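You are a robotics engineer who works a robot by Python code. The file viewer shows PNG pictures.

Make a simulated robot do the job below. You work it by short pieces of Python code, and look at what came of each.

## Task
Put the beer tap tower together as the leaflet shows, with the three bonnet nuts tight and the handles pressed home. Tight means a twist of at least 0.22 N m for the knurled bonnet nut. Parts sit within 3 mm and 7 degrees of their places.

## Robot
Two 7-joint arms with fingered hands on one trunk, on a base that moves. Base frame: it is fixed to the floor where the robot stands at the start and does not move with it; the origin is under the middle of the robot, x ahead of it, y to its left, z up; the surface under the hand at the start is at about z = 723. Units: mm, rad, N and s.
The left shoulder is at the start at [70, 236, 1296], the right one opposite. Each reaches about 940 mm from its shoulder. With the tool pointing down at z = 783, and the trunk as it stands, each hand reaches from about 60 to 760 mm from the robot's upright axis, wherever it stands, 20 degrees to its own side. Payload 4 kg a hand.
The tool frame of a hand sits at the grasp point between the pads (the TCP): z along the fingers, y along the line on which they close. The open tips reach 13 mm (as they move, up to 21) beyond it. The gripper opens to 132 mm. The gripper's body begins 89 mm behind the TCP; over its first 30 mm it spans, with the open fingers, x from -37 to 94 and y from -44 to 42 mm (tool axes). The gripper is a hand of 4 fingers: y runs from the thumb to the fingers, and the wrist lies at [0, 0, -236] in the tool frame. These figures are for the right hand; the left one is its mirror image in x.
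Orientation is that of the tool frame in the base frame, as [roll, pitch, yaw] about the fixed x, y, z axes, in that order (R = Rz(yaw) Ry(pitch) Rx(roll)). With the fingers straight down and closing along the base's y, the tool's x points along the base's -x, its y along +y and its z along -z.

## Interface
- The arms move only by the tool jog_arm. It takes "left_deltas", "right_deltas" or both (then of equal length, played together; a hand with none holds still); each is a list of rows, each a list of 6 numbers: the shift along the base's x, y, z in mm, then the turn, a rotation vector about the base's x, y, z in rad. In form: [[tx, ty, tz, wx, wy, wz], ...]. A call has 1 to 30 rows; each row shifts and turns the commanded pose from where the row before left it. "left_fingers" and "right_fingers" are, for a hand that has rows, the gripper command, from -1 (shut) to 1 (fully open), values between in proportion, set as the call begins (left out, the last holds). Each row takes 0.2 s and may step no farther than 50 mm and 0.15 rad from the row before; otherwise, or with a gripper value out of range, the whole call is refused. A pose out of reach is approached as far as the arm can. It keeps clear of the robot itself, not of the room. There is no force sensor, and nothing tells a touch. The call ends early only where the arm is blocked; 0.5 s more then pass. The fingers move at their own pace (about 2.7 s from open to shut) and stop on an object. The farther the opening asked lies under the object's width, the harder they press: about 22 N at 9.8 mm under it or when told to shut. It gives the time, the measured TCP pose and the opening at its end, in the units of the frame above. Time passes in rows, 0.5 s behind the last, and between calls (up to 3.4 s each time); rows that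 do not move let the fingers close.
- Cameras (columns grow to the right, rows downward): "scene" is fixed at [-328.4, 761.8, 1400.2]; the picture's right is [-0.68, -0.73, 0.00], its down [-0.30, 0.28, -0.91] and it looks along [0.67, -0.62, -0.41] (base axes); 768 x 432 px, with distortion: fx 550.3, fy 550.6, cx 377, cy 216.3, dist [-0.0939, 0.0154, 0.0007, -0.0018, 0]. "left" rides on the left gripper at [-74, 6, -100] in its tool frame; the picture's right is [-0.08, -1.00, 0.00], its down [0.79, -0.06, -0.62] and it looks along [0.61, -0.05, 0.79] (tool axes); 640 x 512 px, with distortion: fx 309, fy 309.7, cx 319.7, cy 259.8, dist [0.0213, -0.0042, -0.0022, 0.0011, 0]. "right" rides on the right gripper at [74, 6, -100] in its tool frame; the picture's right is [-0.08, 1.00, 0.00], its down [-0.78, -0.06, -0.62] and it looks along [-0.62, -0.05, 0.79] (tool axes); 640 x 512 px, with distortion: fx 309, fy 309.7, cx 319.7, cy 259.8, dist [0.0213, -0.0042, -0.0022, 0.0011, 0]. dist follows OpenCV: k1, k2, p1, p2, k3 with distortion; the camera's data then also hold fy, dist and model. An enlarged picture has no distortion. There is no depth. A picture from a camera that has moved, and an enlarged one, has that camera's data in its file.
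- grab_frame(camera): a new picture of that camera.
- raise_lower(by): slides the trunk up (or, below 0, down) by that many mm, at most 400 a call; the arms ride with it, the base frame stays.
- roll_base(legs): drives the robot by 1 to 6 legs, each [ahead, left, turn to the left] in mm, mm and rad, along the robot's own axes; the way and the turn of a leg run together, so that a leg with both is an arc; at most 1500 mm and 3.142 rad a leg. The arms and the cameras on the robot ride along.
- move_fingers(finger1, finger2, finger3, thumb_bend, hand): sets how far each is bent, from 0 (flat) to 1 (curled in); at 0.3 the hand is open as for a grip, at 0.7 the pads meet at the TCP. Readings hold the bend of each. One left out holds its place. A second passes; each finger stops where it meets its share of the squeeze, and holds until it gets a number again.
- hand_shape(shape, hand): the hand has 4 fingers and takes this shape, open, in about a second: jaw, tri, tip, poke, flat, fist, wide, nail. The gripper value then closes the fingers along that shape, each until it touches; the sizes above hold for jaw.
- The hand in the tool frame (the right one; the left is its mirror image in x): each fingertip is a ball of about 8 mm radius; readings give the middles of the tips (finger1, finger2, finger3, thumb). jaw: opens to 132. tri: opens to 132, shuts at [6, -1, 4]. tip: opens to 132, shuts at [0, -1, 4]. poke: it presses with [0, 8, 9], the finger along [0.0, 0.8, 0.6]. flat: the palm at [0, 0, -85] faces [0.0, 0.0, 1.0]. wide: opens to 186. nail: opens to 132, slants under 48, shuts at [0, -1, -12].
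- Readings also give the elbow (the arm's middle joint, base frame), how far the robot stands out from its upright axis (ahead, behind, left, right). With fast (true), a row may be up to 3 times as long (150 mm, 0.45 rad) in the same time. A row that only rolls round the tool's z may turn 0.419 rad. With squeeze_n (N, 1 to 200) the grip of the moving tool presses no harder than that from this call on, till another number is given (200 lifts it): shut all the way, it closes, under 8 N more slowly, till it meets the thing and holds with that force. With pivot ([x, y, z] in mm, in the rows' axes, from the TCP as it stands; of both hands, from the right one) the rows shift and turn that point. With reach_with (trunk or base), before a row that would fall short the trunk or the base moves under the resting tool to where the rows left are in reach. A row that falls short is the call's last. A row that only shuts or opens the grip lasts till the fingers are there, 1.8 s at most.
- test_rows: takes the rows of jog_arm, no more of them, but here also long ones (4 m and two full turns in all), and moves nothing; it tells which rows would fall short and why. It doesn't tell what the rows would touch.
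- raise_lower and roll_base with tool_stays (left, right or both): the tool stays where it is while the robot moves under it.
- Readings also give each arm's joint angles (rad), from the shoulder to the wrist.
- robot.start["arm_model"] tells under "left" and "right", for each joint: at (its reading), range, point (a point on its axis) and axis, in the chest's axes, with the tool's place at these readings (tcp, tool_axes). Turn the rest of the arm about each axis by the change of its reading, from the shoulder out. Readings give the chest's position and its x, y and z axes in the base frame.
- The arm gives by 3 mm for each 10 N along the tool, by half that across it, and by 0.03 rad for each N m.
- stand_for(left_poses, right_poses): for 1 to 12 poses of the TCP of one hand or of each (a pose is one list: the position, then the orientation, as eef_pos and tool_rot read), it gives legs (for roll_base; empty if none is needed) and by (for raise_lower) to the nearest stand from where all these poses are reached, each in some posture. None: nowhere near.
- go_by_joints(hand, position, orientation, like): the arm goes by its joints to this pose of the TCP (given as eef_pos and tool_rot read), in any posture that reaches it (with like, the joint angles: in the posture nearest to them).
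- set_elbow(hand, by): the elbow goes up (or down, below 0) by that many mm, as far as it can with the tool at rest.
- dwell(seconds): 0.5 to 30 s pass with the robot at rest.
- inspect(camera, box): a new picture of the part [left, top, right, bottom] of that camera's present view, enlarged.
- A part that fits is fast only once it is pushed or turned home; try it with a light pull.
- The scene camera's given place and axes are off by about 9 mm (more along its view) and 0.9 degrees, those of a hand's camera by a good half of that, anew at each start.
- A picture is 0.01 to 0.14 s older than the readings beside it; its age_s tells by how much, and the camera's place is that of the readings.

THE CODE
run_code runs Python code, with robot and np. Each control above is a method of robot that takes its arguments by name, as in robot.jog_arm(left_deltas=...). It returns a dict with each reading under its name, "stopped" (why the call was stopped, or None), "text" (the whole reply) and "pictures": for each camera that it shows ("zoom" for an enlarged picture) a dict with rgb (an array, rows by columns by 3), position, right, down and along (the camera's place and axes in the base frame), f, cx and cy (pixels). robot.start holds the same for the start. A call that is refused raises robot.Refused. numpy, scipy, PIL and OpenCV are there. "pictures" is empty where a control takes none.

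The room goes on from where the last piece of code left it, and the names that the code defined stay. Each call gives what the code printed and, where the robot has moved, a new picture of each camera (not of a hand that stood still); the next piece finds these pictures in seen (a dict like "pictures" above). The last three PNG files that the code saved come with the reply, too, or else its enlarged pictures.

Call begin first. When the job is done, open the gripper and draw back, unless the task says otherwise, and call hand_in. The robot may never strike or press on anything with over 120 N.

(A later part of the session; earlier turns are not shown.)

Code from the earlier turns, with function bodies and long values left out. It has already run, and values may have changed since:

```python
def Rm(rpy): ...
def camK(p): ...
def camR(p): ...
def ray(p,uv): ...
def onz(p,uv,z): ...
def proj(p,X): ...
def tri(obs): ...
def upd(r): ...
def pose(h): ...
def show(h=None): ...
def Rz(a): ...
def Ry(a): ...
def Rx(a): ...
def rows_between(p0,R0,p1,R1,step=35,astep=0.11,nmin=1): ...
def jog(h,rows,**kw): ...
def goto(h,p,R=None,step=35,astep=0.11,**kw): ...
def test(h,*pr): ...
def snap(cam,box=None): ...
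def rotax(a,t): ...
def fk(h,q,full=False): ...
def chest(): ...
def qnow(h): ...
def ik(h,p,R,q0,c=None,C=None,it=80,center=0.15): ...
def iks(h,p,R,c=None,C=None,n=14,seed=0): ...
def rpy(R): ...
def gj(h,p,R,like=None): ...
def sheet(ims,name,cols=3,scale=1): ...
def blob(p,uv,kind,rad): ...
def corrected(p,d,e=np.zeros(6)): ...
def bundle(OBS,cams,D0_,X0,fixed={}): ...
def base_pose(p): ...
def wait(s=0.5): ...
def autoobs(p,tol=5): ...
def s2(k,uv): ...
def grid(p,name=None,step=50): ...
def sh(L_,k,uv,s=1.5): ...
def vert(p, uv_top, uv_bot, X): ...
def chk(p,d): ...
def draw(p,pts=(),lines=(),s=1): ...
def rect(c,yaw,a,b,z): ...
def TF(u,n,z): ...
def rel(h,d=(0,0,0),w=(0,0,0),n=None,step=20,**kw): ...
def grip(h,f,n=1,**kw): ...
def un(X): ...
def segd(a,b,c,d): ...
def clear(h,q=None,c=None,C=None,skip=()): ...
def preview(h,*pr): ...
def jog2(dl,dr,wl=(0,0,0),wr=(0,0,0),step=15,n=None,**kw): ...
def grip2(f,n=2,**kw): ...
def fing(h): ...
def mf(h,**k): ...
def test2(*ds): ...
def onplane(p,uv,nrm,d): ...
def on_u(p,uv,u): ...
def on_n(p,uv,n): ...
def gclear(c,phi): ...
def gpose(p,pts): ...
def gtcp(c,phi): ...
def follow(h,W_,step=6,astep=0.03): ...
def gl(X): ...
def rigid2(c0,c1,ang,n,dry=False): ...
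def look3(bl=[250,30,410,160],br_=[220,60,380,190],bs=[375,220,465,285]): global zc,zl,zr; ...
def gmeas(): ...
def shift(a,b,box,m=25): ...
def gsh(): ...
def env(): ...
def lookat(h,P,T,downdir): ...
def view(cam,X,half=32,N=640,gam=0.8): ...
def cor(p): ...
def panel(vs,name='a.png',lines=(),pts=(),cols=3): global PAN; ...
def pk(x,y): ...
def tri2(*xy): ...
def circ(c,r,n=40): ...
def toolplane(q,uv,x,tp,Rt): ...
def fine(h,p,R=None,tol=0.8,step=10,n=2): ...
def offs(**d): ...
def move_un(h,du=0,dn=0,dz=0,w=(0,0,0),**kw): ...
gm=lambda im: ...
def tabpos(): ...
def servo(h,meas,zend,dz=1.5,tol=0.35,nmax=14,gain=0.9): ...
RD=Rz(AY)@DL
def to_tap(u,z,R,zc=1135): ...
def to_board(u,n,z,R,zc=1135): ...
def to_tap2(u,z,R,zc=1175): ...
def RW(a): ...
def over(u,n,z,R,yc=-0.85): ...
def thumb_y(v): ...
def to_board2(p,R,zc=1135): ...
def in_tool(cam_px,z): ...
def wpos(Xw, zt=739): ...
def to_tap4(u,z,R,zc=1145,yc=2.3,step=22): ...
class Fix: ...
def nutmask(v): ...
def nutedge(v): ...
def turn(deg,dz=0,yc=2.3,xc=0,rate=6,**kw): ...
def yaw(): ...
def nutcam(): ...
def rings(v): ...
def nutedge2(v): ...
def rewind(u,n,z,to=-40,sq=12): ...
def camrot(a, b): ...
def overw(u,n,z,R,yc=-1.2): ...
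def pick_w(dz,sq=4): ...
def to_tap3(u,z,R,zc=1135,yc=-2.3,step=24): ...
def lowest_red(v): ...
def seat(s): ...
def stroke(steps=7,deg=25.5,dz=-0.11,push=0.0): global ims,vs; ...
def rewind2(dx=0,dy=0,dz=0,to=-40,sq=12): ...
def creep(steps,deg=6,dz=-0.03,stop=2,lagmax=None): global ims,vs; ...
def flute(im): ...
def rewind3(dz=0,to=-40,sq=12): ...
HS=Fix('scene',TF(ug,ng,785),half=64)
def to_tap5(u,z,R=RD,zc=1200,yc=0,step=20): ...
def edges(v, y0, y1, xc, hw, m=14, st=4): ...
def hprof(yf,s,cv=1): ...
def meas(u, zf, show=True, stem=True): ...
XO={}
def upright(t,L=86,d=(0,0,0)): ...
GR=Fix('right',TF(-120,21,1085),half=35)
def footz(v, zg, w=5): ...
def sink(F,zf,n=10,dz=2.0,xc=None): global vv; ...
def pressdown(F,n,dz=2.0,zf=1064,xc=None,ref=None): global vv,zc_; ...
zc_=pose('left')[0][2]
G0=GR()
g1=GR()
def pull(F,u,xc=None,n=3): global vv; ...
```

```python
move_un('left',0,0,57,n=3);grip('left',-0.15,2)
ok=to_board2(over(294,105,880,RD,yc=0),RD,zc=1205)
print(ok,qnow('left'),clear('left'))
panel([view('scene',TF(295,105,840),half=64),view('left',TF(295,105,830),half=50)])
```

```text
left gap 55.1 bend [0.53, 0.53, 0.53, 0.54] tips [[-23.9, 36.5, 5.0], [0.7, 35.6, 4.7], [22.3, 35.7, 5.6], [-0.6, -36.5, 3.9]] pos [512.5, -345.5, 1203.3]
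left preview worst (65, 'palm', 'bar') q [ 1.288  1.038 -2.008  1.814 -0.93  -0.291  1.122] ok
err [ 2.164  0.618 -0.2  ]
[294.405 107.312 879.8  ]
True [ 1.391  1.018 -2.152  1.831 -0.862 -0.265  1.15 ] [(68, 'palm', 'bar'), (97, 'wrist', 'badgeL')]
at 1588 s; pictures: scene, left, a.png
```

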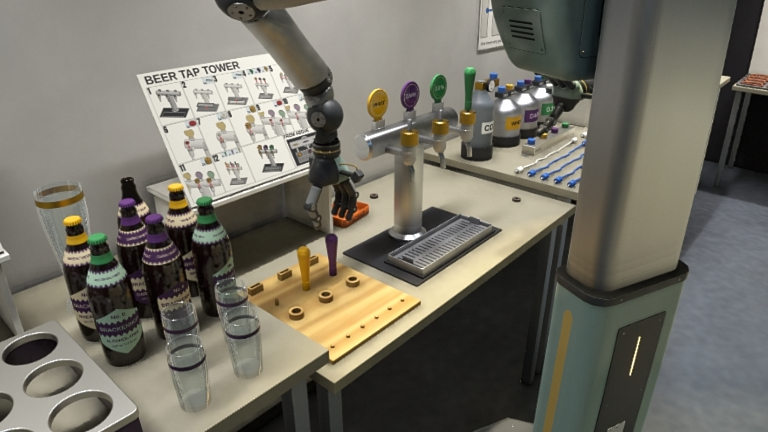

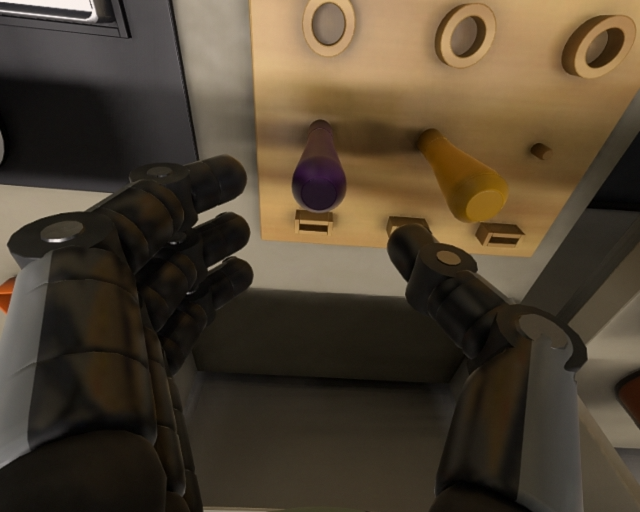

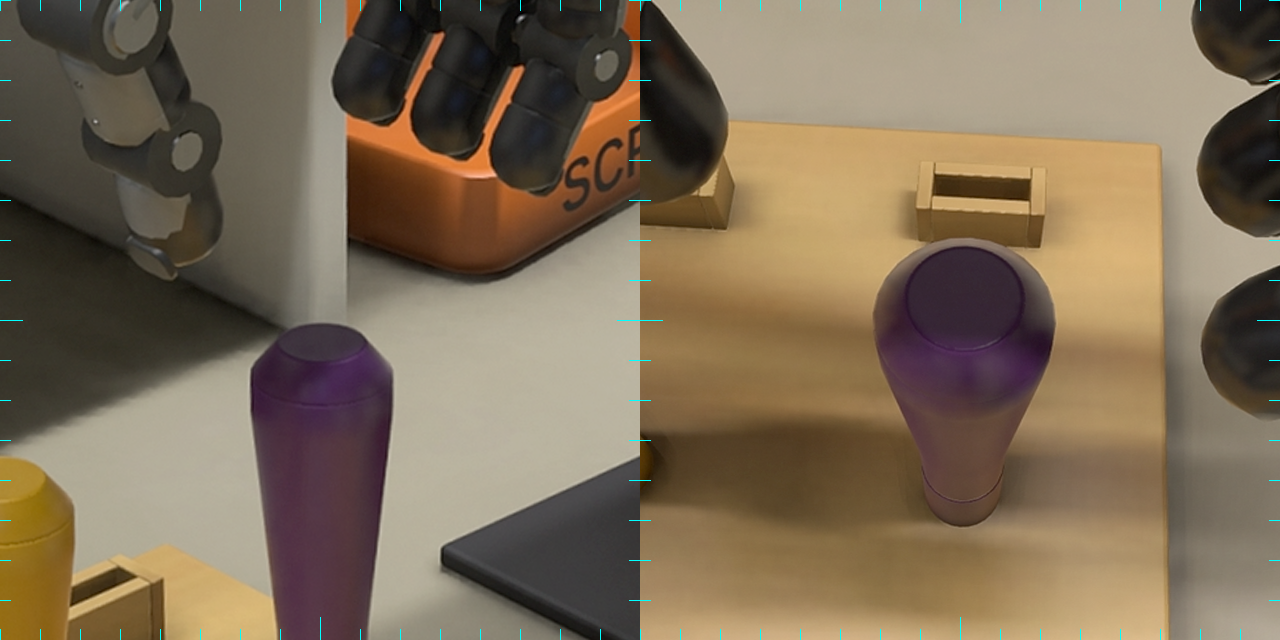

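```python
Xg=tri2((322,342),(965,298))
ug,ng,zg=un(Xg);ng=105.5
fine('left',over(ug,ng,850,RD,yc=0.5),RD)
fine('left',over(ug,ng,818,RD,yc=0.5),RD,step=8)
fing('left')
panel([view('scene',TF(ug,ng,800),half=64),view('left',TF(ug,ng,820),half=45)])
```

```text
un [294.061 106.121 834.601] [0.53, 0.53]
left err [-0.781 -0.888  1.7  ] [-0.267  0.033 -0.059]
left at [295.07  105.566 850.   ]
left err [-0.381  1.012  0.3  ] [ 0.241  0.252 -0.174]
left at [295.496 105.304 818.5  ]
left jaw gap 55.4 bend [0.53, 0.53, 0.53, 0.53] tips [[-23.9, 36.5, 5.0], [0.7, 35.6, 4.7], [23.0, 36.0, 6.2], [-0.2, -38.0, 4.7]]
at 1592 s; pictures: scene, left, a.png
```

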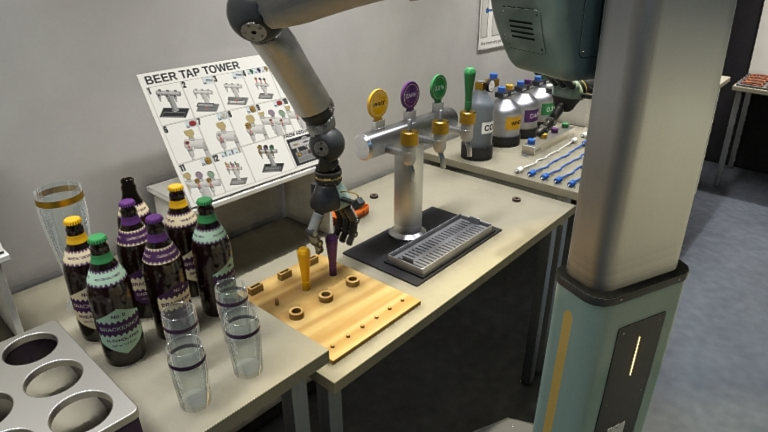

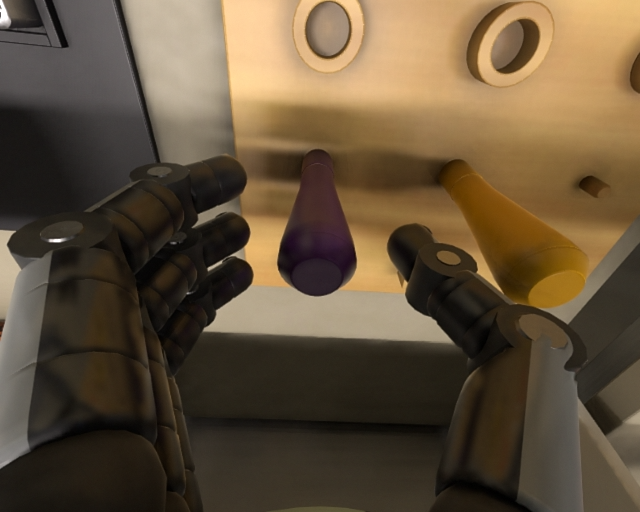

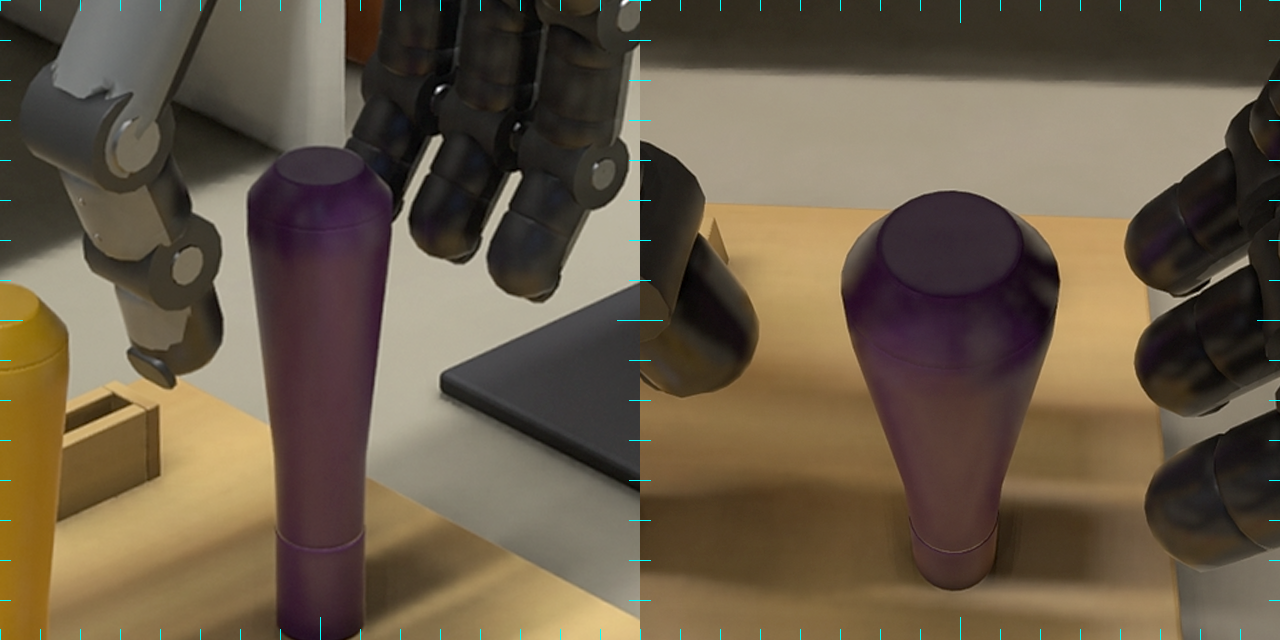

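```python
def pickh():
    global HS
    HS=Fix('scene',TF(ug,ng,795),half=64);h0=HS()
    grip('left',-0.45,3,squeeze_n=6)
    grip('left',-1,6,squeeze_n=6);wait()
    grip('left',-1,3,squeeze_n=13);wait();h2=HS()
    move_un('left',0,0,6,n=3);move_un('left',0,0,24,n=5);wait();h4=HS()
    fing('left');print(un(pose('left')[0]))
    panel([h2,h4,view('left',TF(ug,ng,830),half=55)])
pickh()
```

```text
left gap 36.9 bend [0.59, 0.59, 0.59, 0.59] tips [[-22.7, 26.2, 5.5], [0.1, 25.7, 4.4], [22.4, 26.2, 4.9], [-0.4, -28.6, 3.7]] pos [560.4, 77.5, 818.6]
left gap 14.4 bend [0.71, 0.62, 0.71, 0.62] tips [[-22.7, 3.6, 5.5], [0.3, 21.0, 6.3], [23.4, 5.3, 5.1], [0.2, -22.0, 3.0]] pos [560.4, 77.3, 818.7]
left gap 10.8 bend [0.75, 0.61, 0.75, 0.64] tips [[-22.9, -2.8, 2.0], [-0.2, 21.9, 5.6], [23.1, -3.8, 2.3], [0.2, -18.9, 3.5]] pos [560.4, 77.2, 818.6]
left jaw gap 10.5 bend [0.75, 0.61, 0.75, 0.64] tips [[-22.6, -3.1, 1.6], [0.5, 22.2, 6.4], [23.4, -3.9, 2.5], [0.2, -17.7, 3.4]]
[295.711 106.228 847.8  ]
at 1600 s; pictures: scene, left, a.png
```

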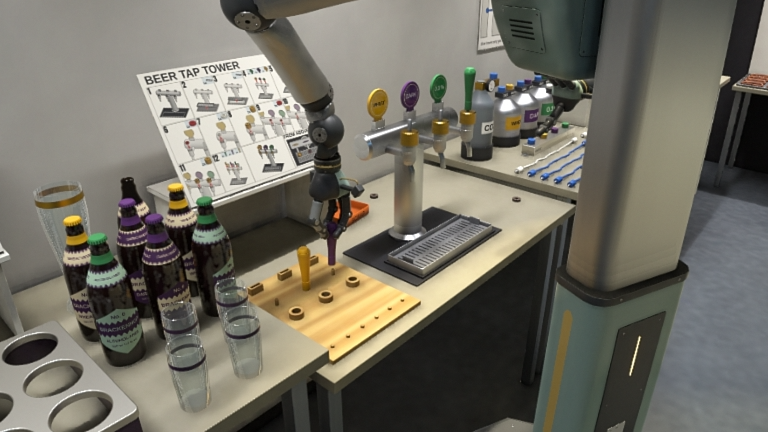

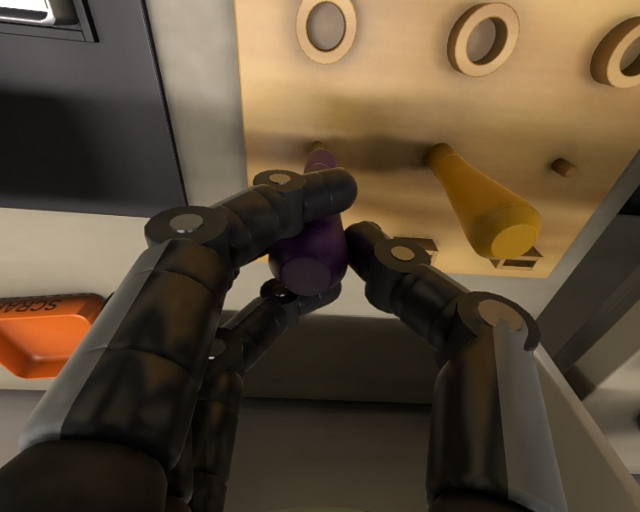

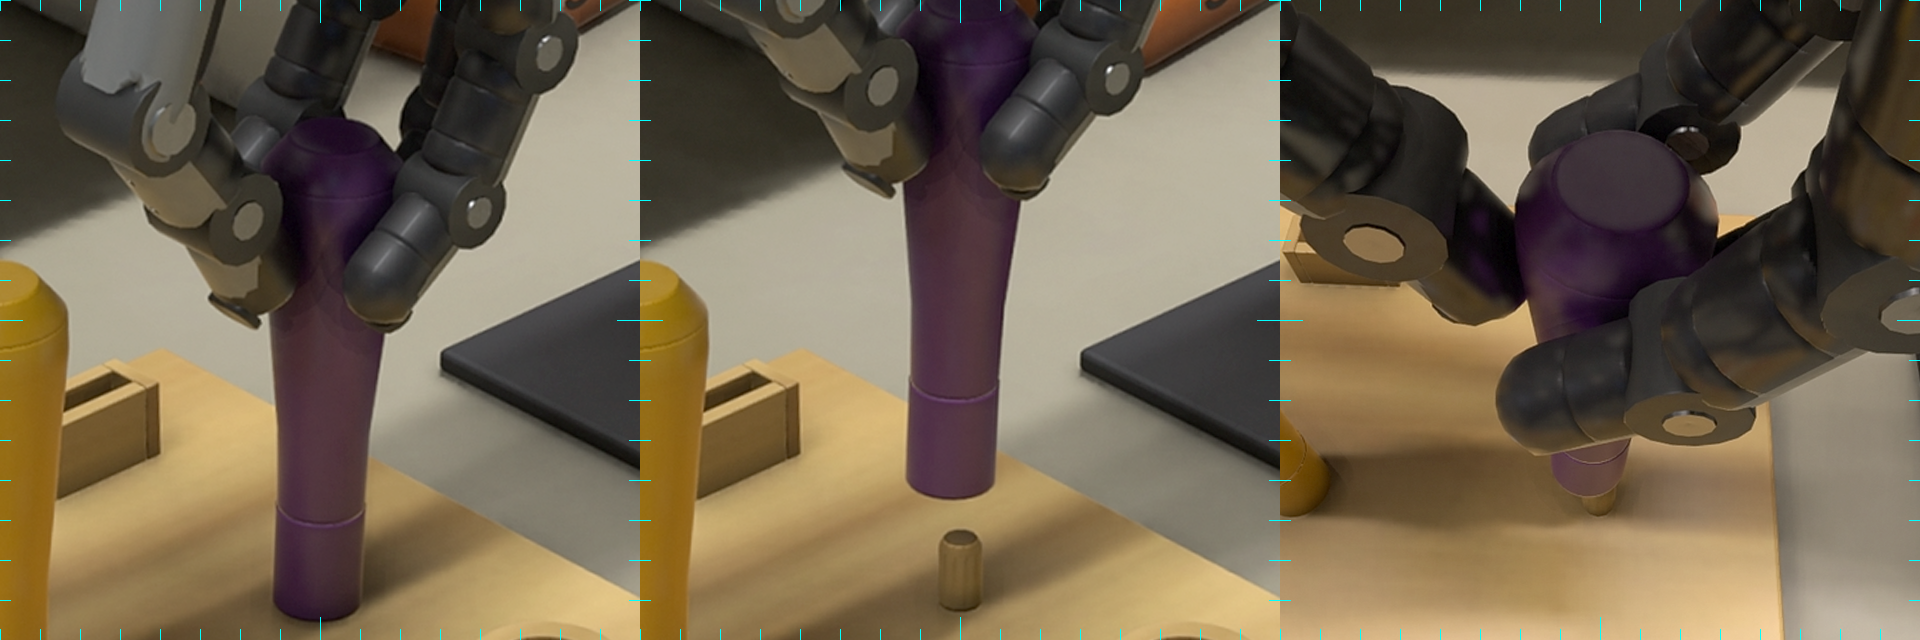

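```python
to_tap5(0,1190)
t,o=meas(0,1104)
```

```text
left preview worst (66, 'palm', 'bar') q [ 2.153  0.257 -2.024  1.978 -1.083  0.404  2.102] ok
err [ 0.591 -0.851  0.7  ]
left jaw gap 11.1 bend [0.75, 0.62, 0.75, 0.64] tips [[-22.6, -3.1, 1.6], [0.5, 22.2, 6.4], [23.4, -3.9, 2.5], [0.2, -17.7, 3.4]]
[  -1.462   21.055 1191.1  ] [ 2.152  0.264 -2.009  1.984 -1.1    0.405  2.11 ]
right tilt -1.63 foot 332.3 (67/81 dw 2.0) stem 331.0 (20/32 dw 9.2)
scene tilt -1.38 foot 319.1 (52/81 dw 2.5) stem 316.9 (25/32 dw -0.4)
lean u,n [-2.424  0.053] foot off u,n [-0.431 -0.111] tcp [  -1.462   21.055 1191.1  ]
at 1610 s; pictures: scene, left, a.png
```

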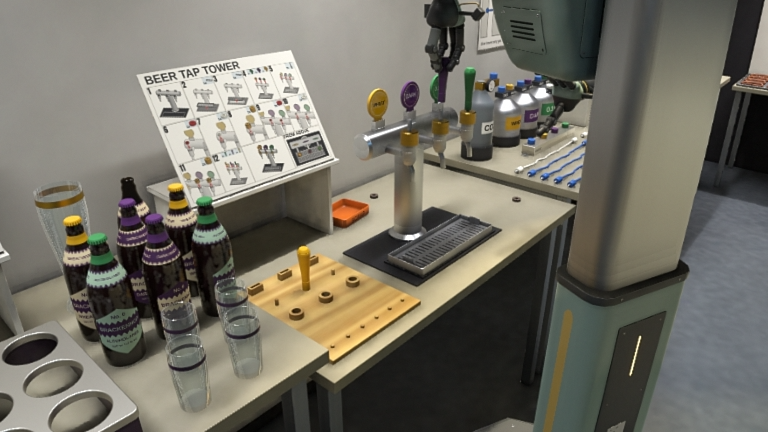

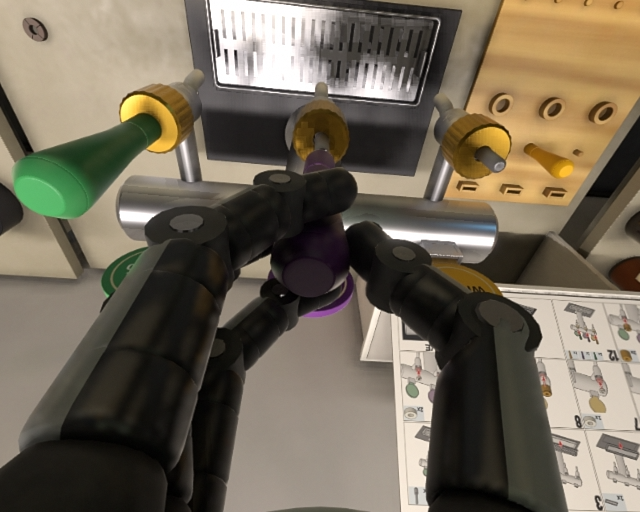

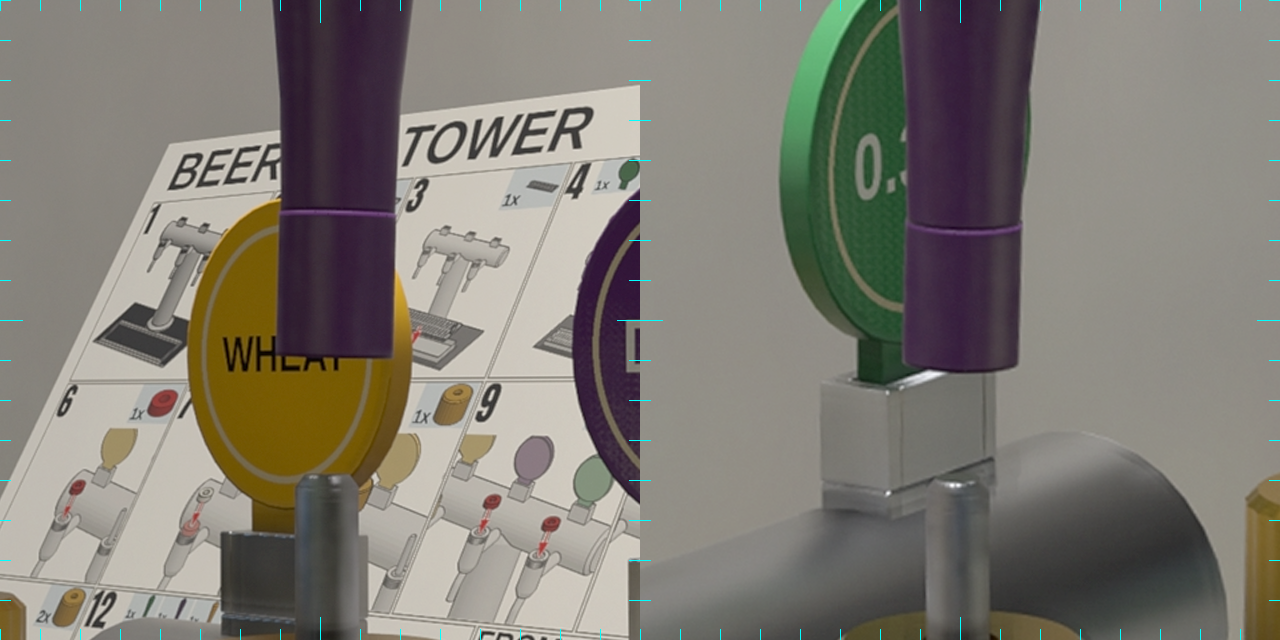

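```python
XO[('right',0)]=6.5
upright(t*0.95,d=(0.8,-0.8,-14))
t,o=meas(0,1090.5,show=False,stem=False)
move_un('left',-o[0],-o[1],-1.0,n=2);wait()
t,o=meas(0,1089.5,stem=False)
```

```text
right tilt 1.01 foot 324.4 (41/87 dw 6.0) stem 326.5 (0/0 dw 0.0)
scene tilt -0.19 foot 320.3 (59/87 dw 3.5) stem 316.9 (0/0 dw 0.0)
lean u,n [ 0.71  -0.723] foot off u,n [-0.141 -0.56 ] tcp [   2.078   20.783 1177.3  ]
right tilt 0.99 foot 315.3 (27/87 dw 6.4) stem 326.5 (0/0 dw 0.0)
scene tilt -0.29 foot 312.8 (44/87 dw 4.3) stem 316.9 (0/0 dw 0.0)
lean u,n [ 0.617 -0.776] foot off u,n [ 1.98  -0.603] tcp [   4.39    19.693 1176.6  ]
at 1613 s; pictures: scene, left, a.png
```

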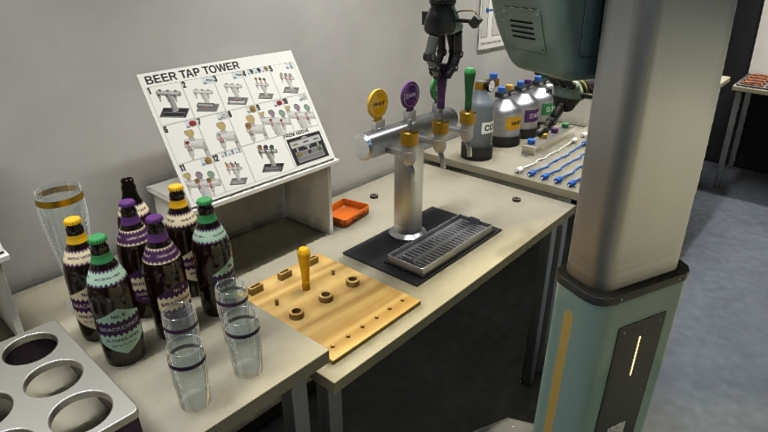

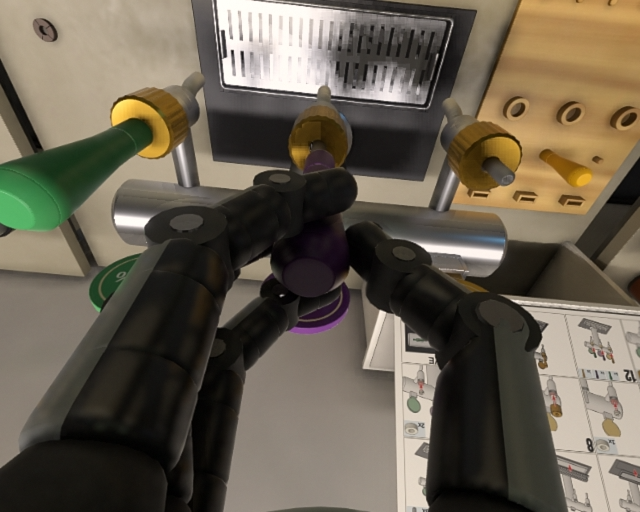

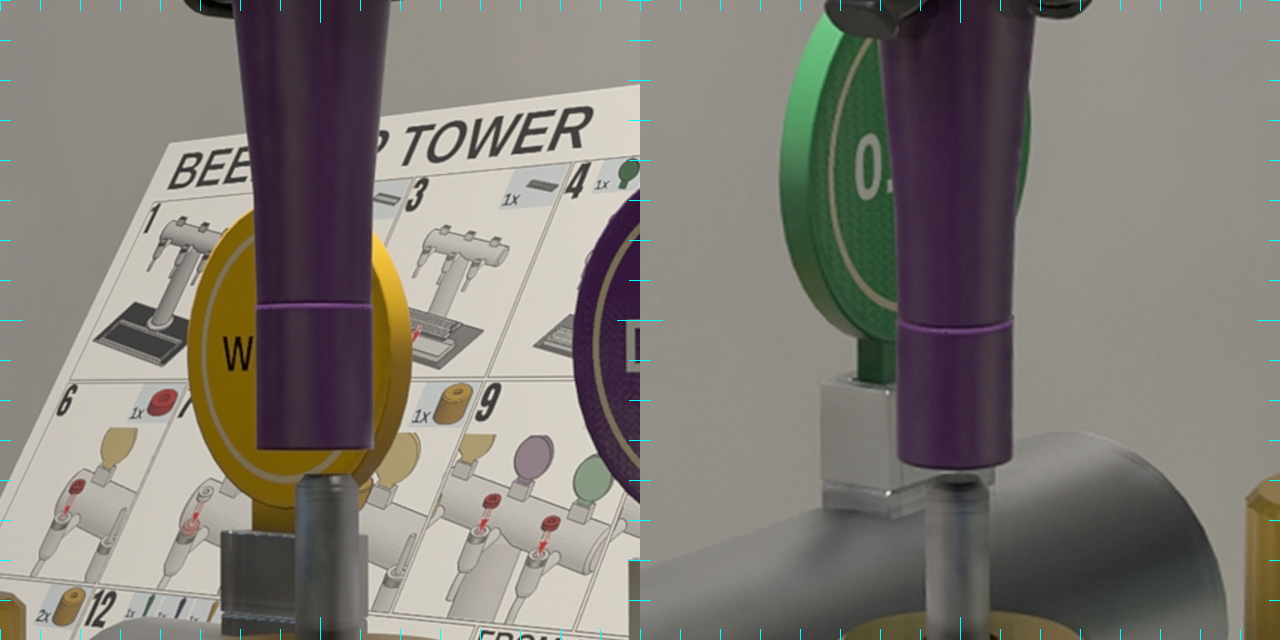

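```python
o=offs(right=315-326.5,scene=315-317.5)
move_un('left',-o[0]*0.9,-o[1]*0.9,-1.0,n=2);wait()
t,o=meas(0,1089,stem=False)
```

```text
offset u,n [ 1.822 -0.796] res [-0. -0.]
right tilt 1.03 foot 327.1 (34/87 dw 5.5) stem 326.5 (0/0 dw 0.0)
scene tilt -0.18 foot 316.2 (49/87 dw 4.8) stem 316.9 (0/0 dw 0.0)
lean u,n [ 0.732 -0.729] foot off u,n [0.002 0.13 ] tcp [   2.613   20.431 1175.7  ]
at 1615 s; pictures: scene, a.png
```

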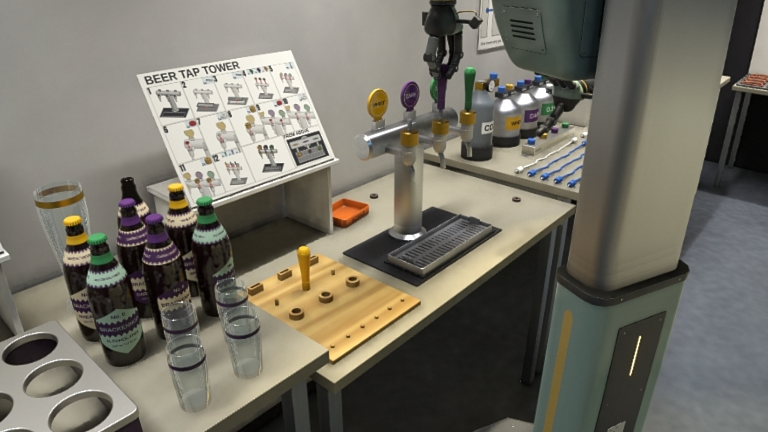

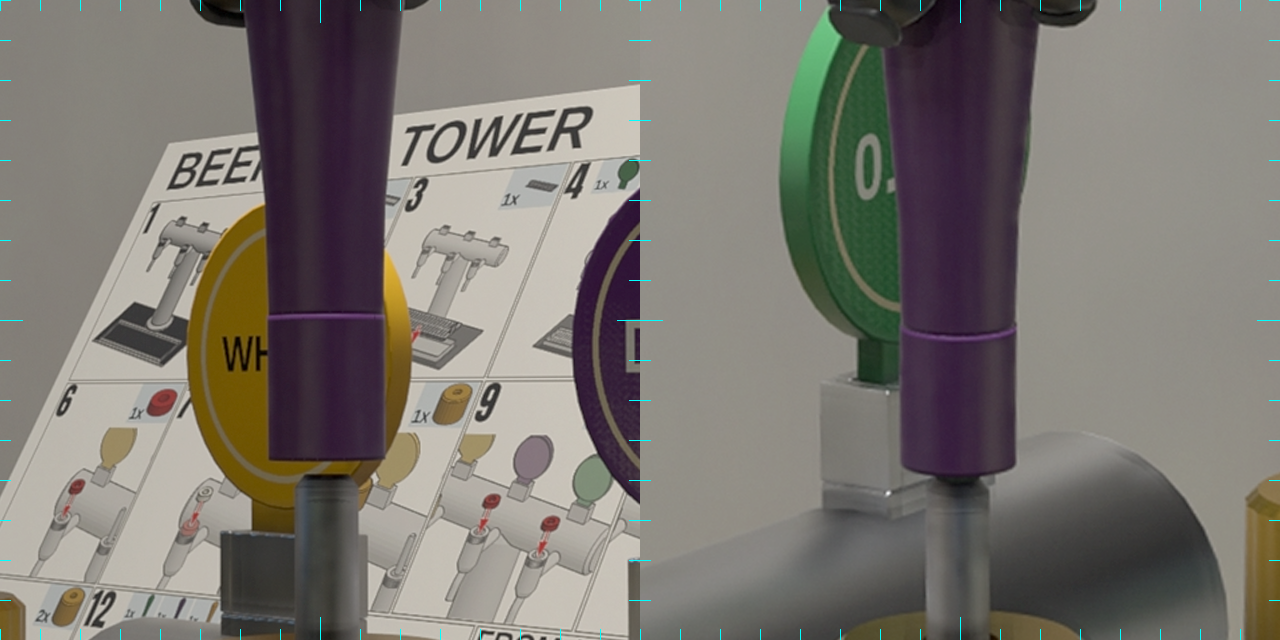

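```python
GM=Fix('right',TF(0,21,1085),half=35)
zf=sink(GM,1088.3,n=13,xc=329)
panel([vv[0],vv[-1],view('scene',TF(0,21,1110),half=64)])
```

```text
[1088.13, (1086.41, np.float64(1173.2)), (1084.26, np.float64(1170.4)), (1082.31, np.float64(1168.6)), (1079.43, np.float64(1166.4)), (1077.46, np.float64(1163.7)), (1075.49, np.float64(1163.1)), (1073.09, np.float64(1160.6)), (1071.11, np.float64(1157.8)), (1069.24, np.float64(1155.6)), (1067.34, np.float64(1154.2)), (1066.2, np.float64(1153.4)), (1064.21, np.float64(1150.8)), (1062.76, np.float64(1150.7))]
left jaw gap 11.4 bend [0.75, 0.62, 0.75, 0.64] tips [[-22.6, -3.1, 1.6], [0.3, 22.5, 4.5], [23.4, -3.9, 2.5], [0.2, -17.7, 3.4]]
at 1621 s; pictures: scene, left, a.png
```

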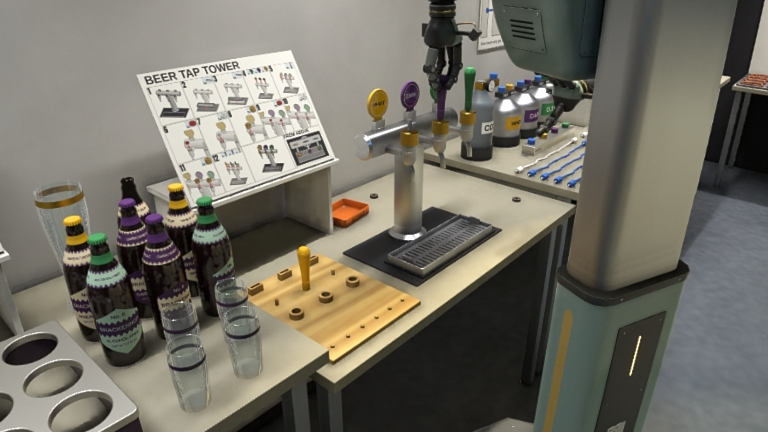

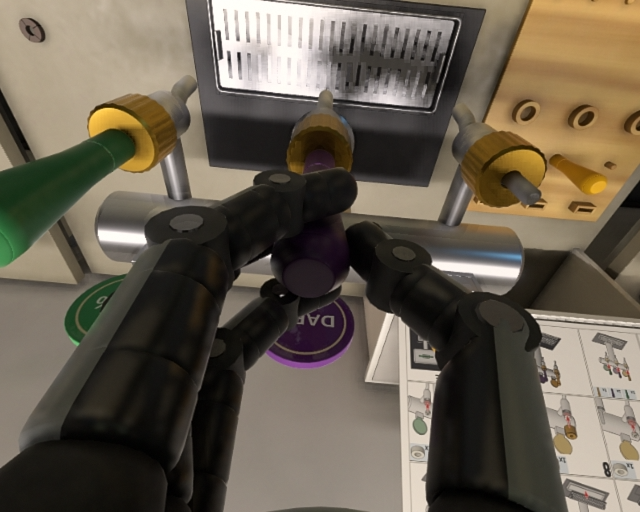

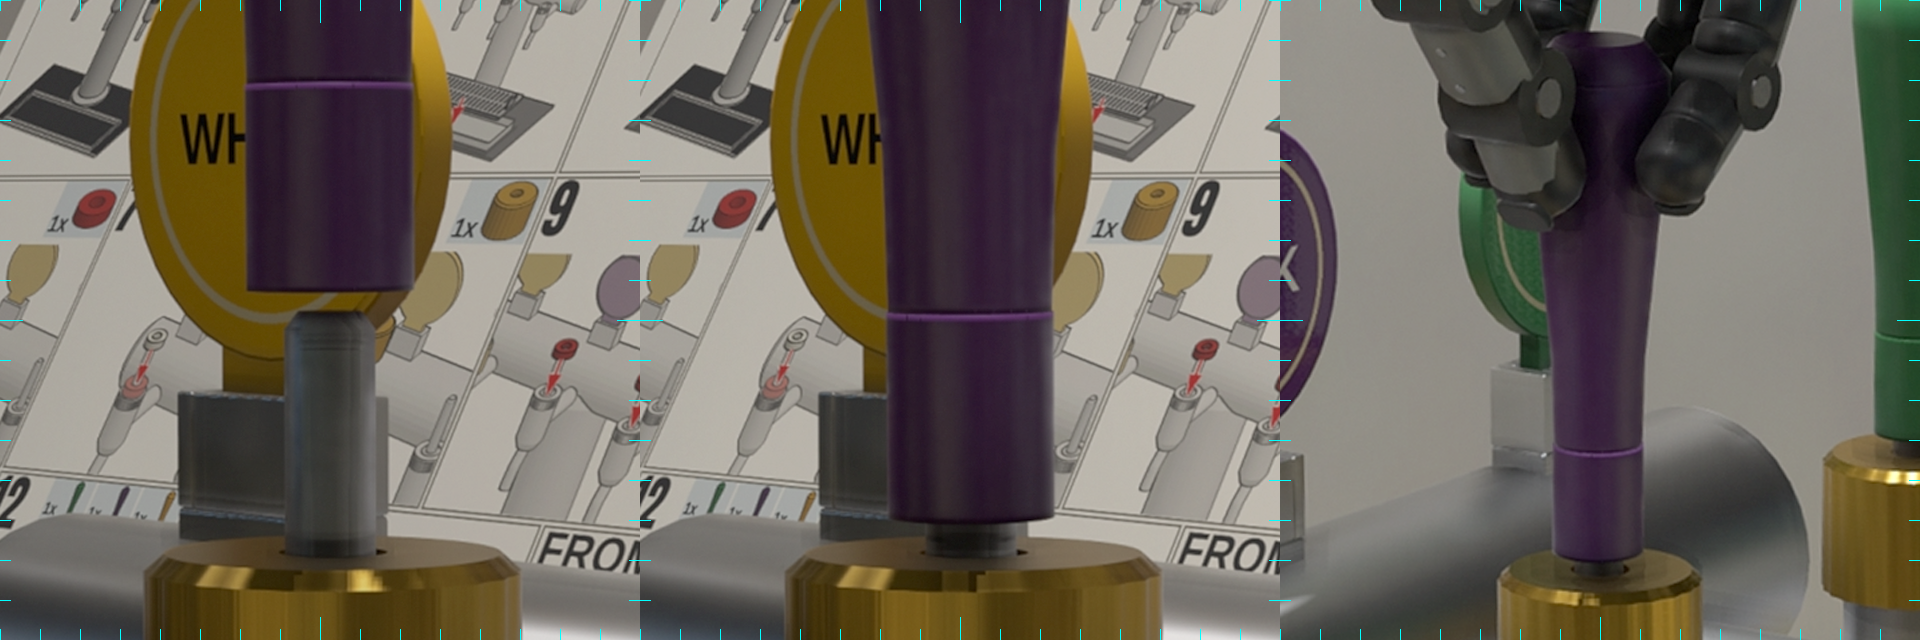

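```python
def fz(F,xc,zg=1063.5):
    v=F();v['xc']=xc;return footz(v,zg,2.2)
grip('left',-0.3,4);grip('left',0.1,3)
print(fz(GM,329))
fine('left',TF(1,21,1145),RD)
fine('left',TF(1,21,1088),RD,step=10)
zc_=pose('left')[0][2];G0=GM()
pressdown(GM,10,ref=G0,xc=329,zf=1063.5)
panel([view('right',TF(0,21,1140),half=70),G0,vv[-1]])
move_un('left',0,0,22,n=6);wait();print('released',fz(GM,329))
```

```text
left gap 46.6 bend [0.56, 0.56, 0.56, 0.56] tips [[-23.0, 31.0, 4.6], [0.8, 32.2, 6.3], [22.1, 30.9, 4.8], [0.1, -33.5, 2.8]] pos [502.4, -221.7, 1150.2]
left gap 71.5 bend [0.48, 0.48, 0.48, 0.48] tips [[-23.4, 43.8, 5.2], [0.3, 44.3, 6.4], [23.6, 44.1, 4.6], [0.0, -45.1, 3.1]] pos [502.4, -221.7, 1150.2]
1062.87
left err [ 0.984 -0.446 -1.3  ] [-0.21   0.038 -0.288]
left at [   0.955   20.979 1144.7  ]
left err [ 0.384 -0.046  1.4  ] [0.069 0.237 0.399]
left at [   1.018   21.387 1089.2  ]
cmd 1087.2 tcp 1086.9 give -0.3 foot 1062.88 nut dx -0.06 dz 0.09
cmd 1085.2 tcp 1084.4 give -0.8 foot 1062.80 nut dx -0.03 dz 0.06
cmd 1083.2 tcp 1082.2 give -1.0 foot 1062.88 nut dx -0.08 dz 0.09
cmd 1081.2 tcp 1080.2 give -1.0 foot 1062.89 nut dx -0.18 dz 0.09
cmd 1079.2 tcp 1077.8 give -1.4 foot 1063.22 nut dx 0.10 dz -0.02
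cmd 1077.2 tcp 1078.0 give 0.8 foot 1063.23 nut dx 0.10 dz 0.02
cmd 1075.2 tcp 1077.8 give 2.6 foot 1063.21 nut dx 0.37 dz -0.01
cmd 1073.2 tcp 1078.0 give 4.8 foot 1063.02 nut dx 0.62 dz -0.10
cmd 1071.2 tcp 1078.2 give 7.0 foot 1063.01 nut dx 0.77 dz -0.12
cmd 1069.2 tcp 1077.5 give 8.3 foot 1062.78 nut dx 0.93 dz -0.28
released 1063.13
at 1637 s; pictures: scene, left, a.png
```

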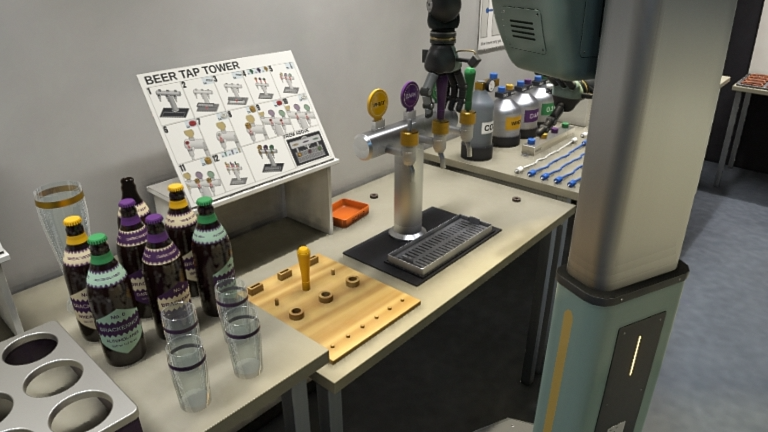

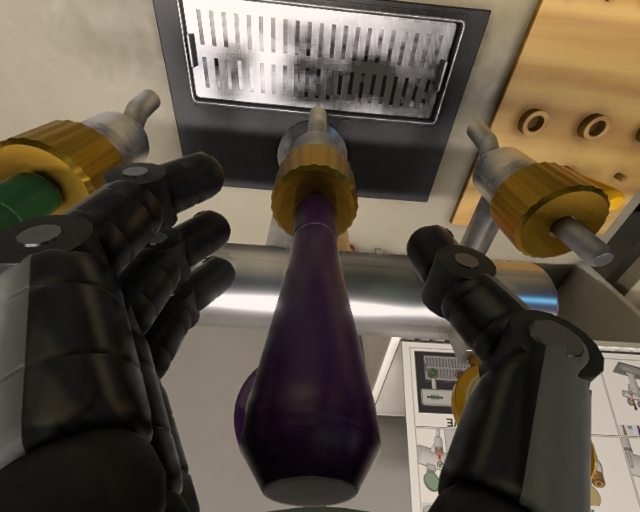

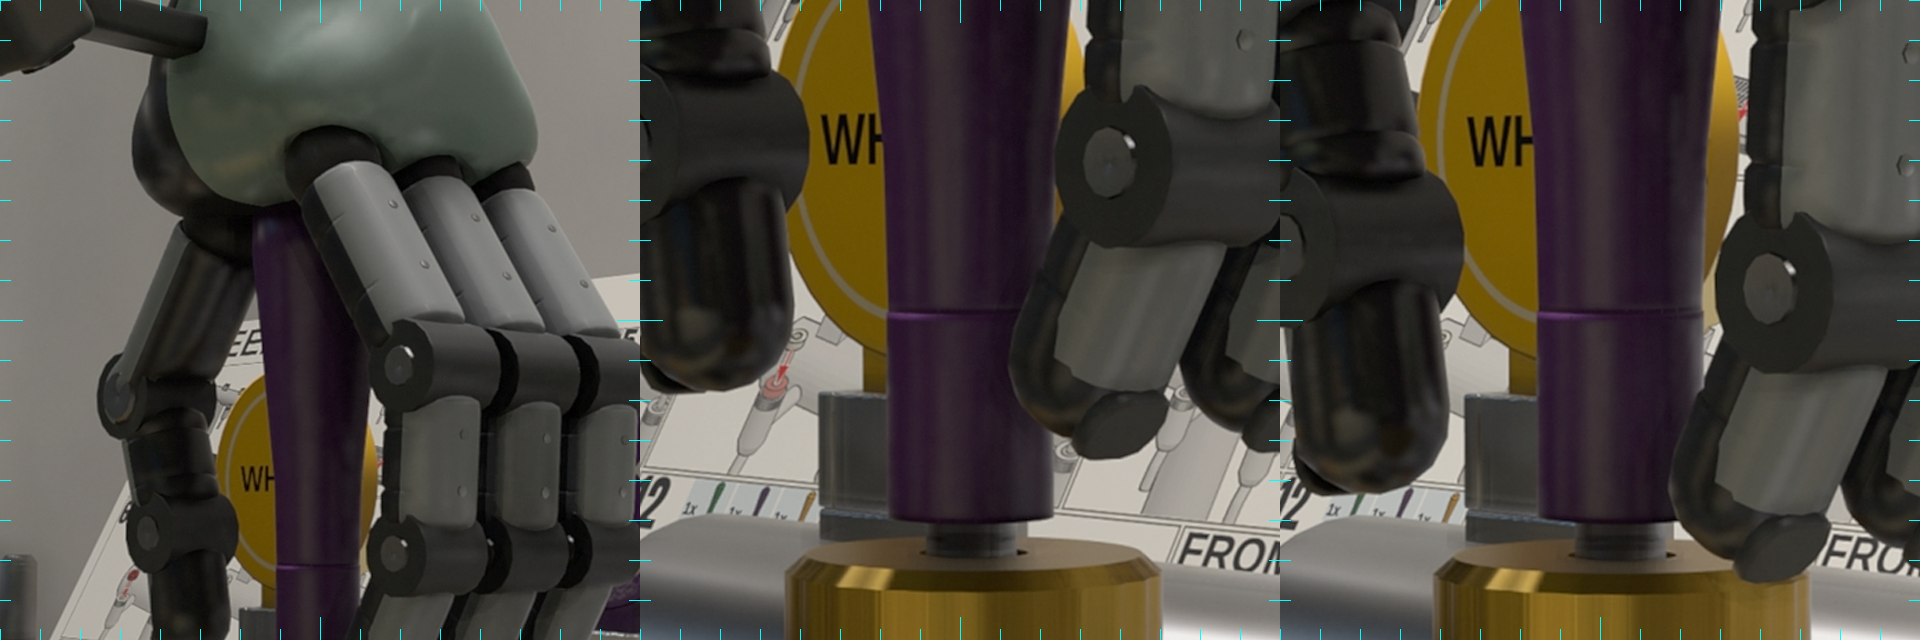

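```python
pull(GM,0,xc=329)
panel([vv[0],vv[-2],vv[-1]])
```

```text
left err [-0.1   -0.199 -0.7  ] [ 0.137  0.128 -0.116]
left at [   1.039   20.083 1147.1  ]
left gap 38.7 bend [0.58, 0.58, 0.58, 0.58] tips [[-22.1, 27.0, 4.5], [0.3, 27.0, 4.7], [23.1, 27.3, 4.2], [-0.6, -29.5, 3.3]] pos [503.0, -223.7, 1147.0]
left gap 15.3 bend [0.72, 0.62, 0.72, 0.63] tips [[-23.3, 3.9, 4.7], [0.2, 20.7, 5.0], [23.5, 4.5, 3.7], [-0.3, -19.6, 3.1]] pos [503.0, -223.8, 1146.8]
[(0.0, 1146.8, 1063.34), (1.5, 1147.9, 1063.59), (3.0, 1148.3, 1063.67), (4.5, 1151.3, 1063.64)]
left jaw gap 13.7 bend [0.72, 0.62, 0.72, 0.63] tips [[-22.7, 3.2, 4.1], [-0.4, 21.4, 5.9], [23.1, 2.6, 4.5], [-0.3, -19.6, 3.1]]
left gap 46.7 bend [0.56, 0.56, 0.56, 0.56] tips [[-23.4, 31.2, 4.6], [0.3, 30.6, 5.1], [23.1, 31.0, 4.9], [-0.2, -32.8, 2.5]] pos [502.9, -224.4, 1147.9]
left gap 64.6 bend [0.5, 0.5, 0.5, 0.5] tips [[-23.0, 41.1, 5.1], [-0.3, 40.0, 5.1], [23.1, 41.1, 5.1], [-0.1, -42.4, 3.3]] pos [502.9, -224.4, 1147.9]
after 1063.34
at 1649 s; pictures: scene, left, a.png
```

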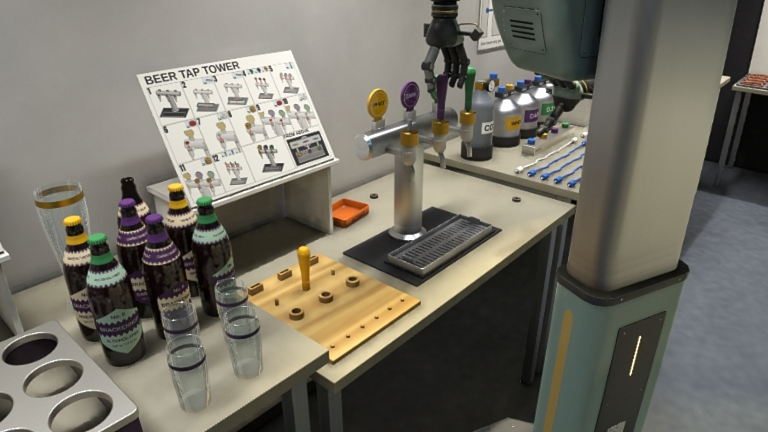

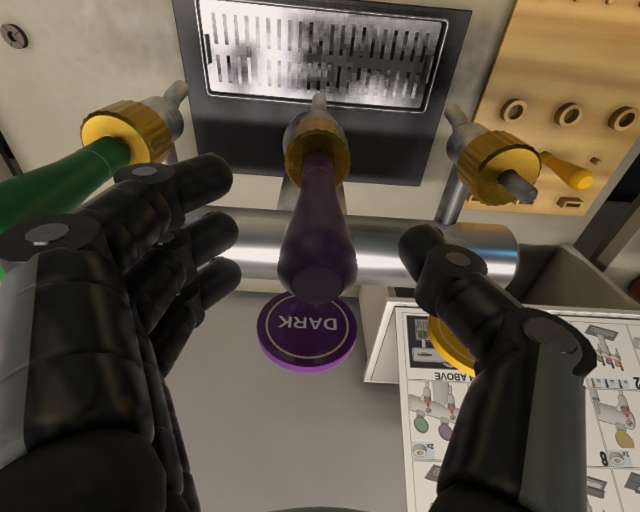

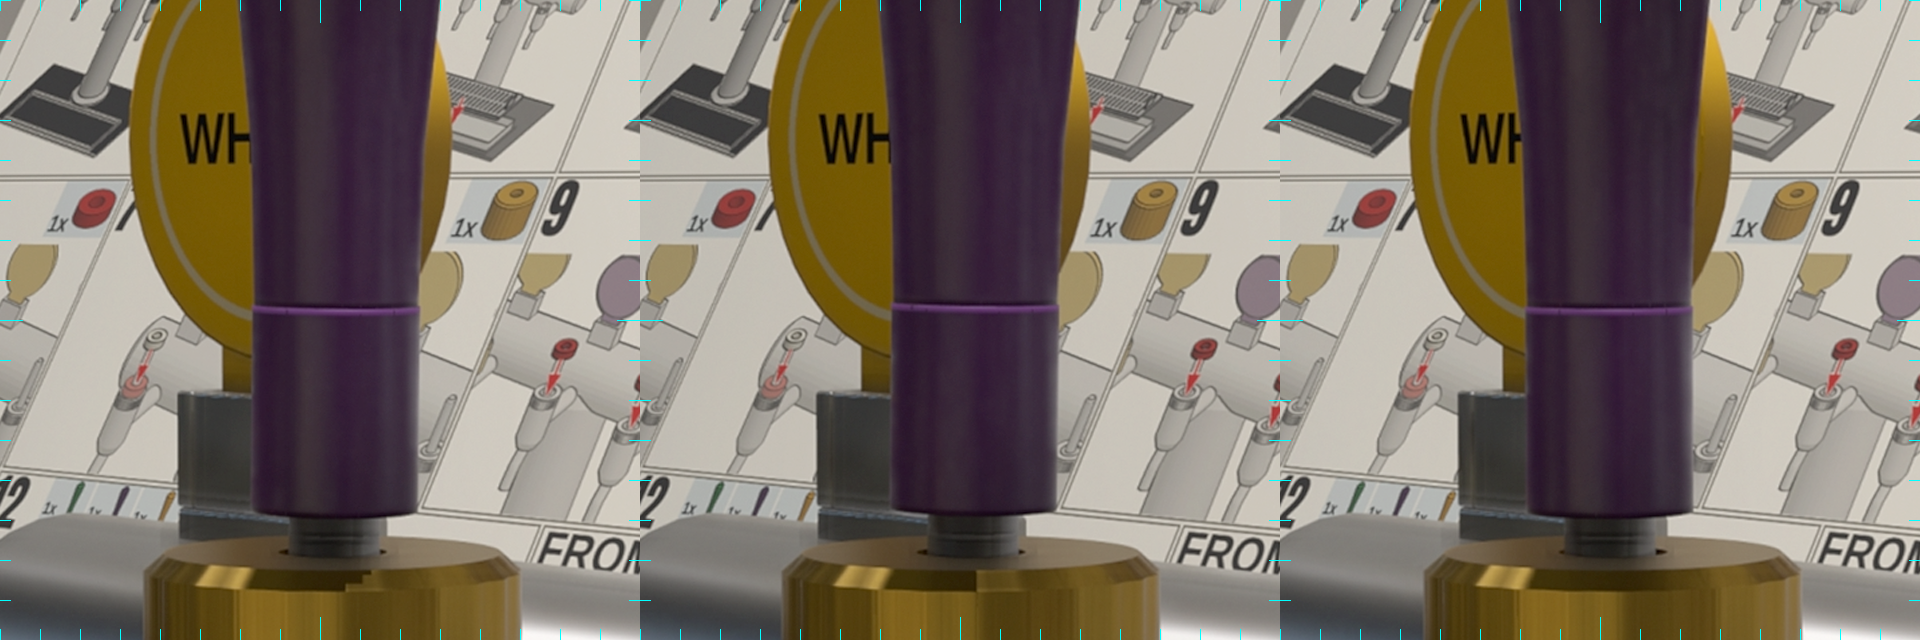

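```python
move_un('left',0,0,57,n=3);grip('left',-0.15,2)
ok=to_board2(over(379,105,880,RD,yc=0),RD,zc=1205)
print(ok,qnow('left'),clear('left'))
ug,ng=379.1,105.4
fine('left',over(ug,ng,850,RD,yc=0.5),RD)
panel([view('scene',TF(ug,ng,835),half=64),view('left',TF(ug,ng,834.6),half=45)])
```

```text
left gap 57.0 bend [0.53, 0.53, 0.53, 0.53] tips [[-23.1, 37.0, 5.4], [-0.1, 36.2, 4.1], [23.0, 36.9, 4.9], [-0.1, -38.5, 3.5]] pos [503.3, -224.5, 1205.1]
left preview worst (106, 'palm', 'leaf') q [ 1.228  1.242 -1.967  1.81  -0.883 -0.263  0.907] ok
err [-1.14   1.185 -0.4  ]
[380.277 104.075 879.5  ]
True [ 1.344  1.234 -2.114  1.834 -0.841 -0.258  0.934] [(110, 'palm', 'leaf'), (152, 'palm', 'bottle95')]
left err [-0.982 -1.849  0.7  ] [-0.267  0.033 -0.116]
left at [380.573 105.207 848.7  ]
at 1662 s; pictures: scene, left, a.png
```

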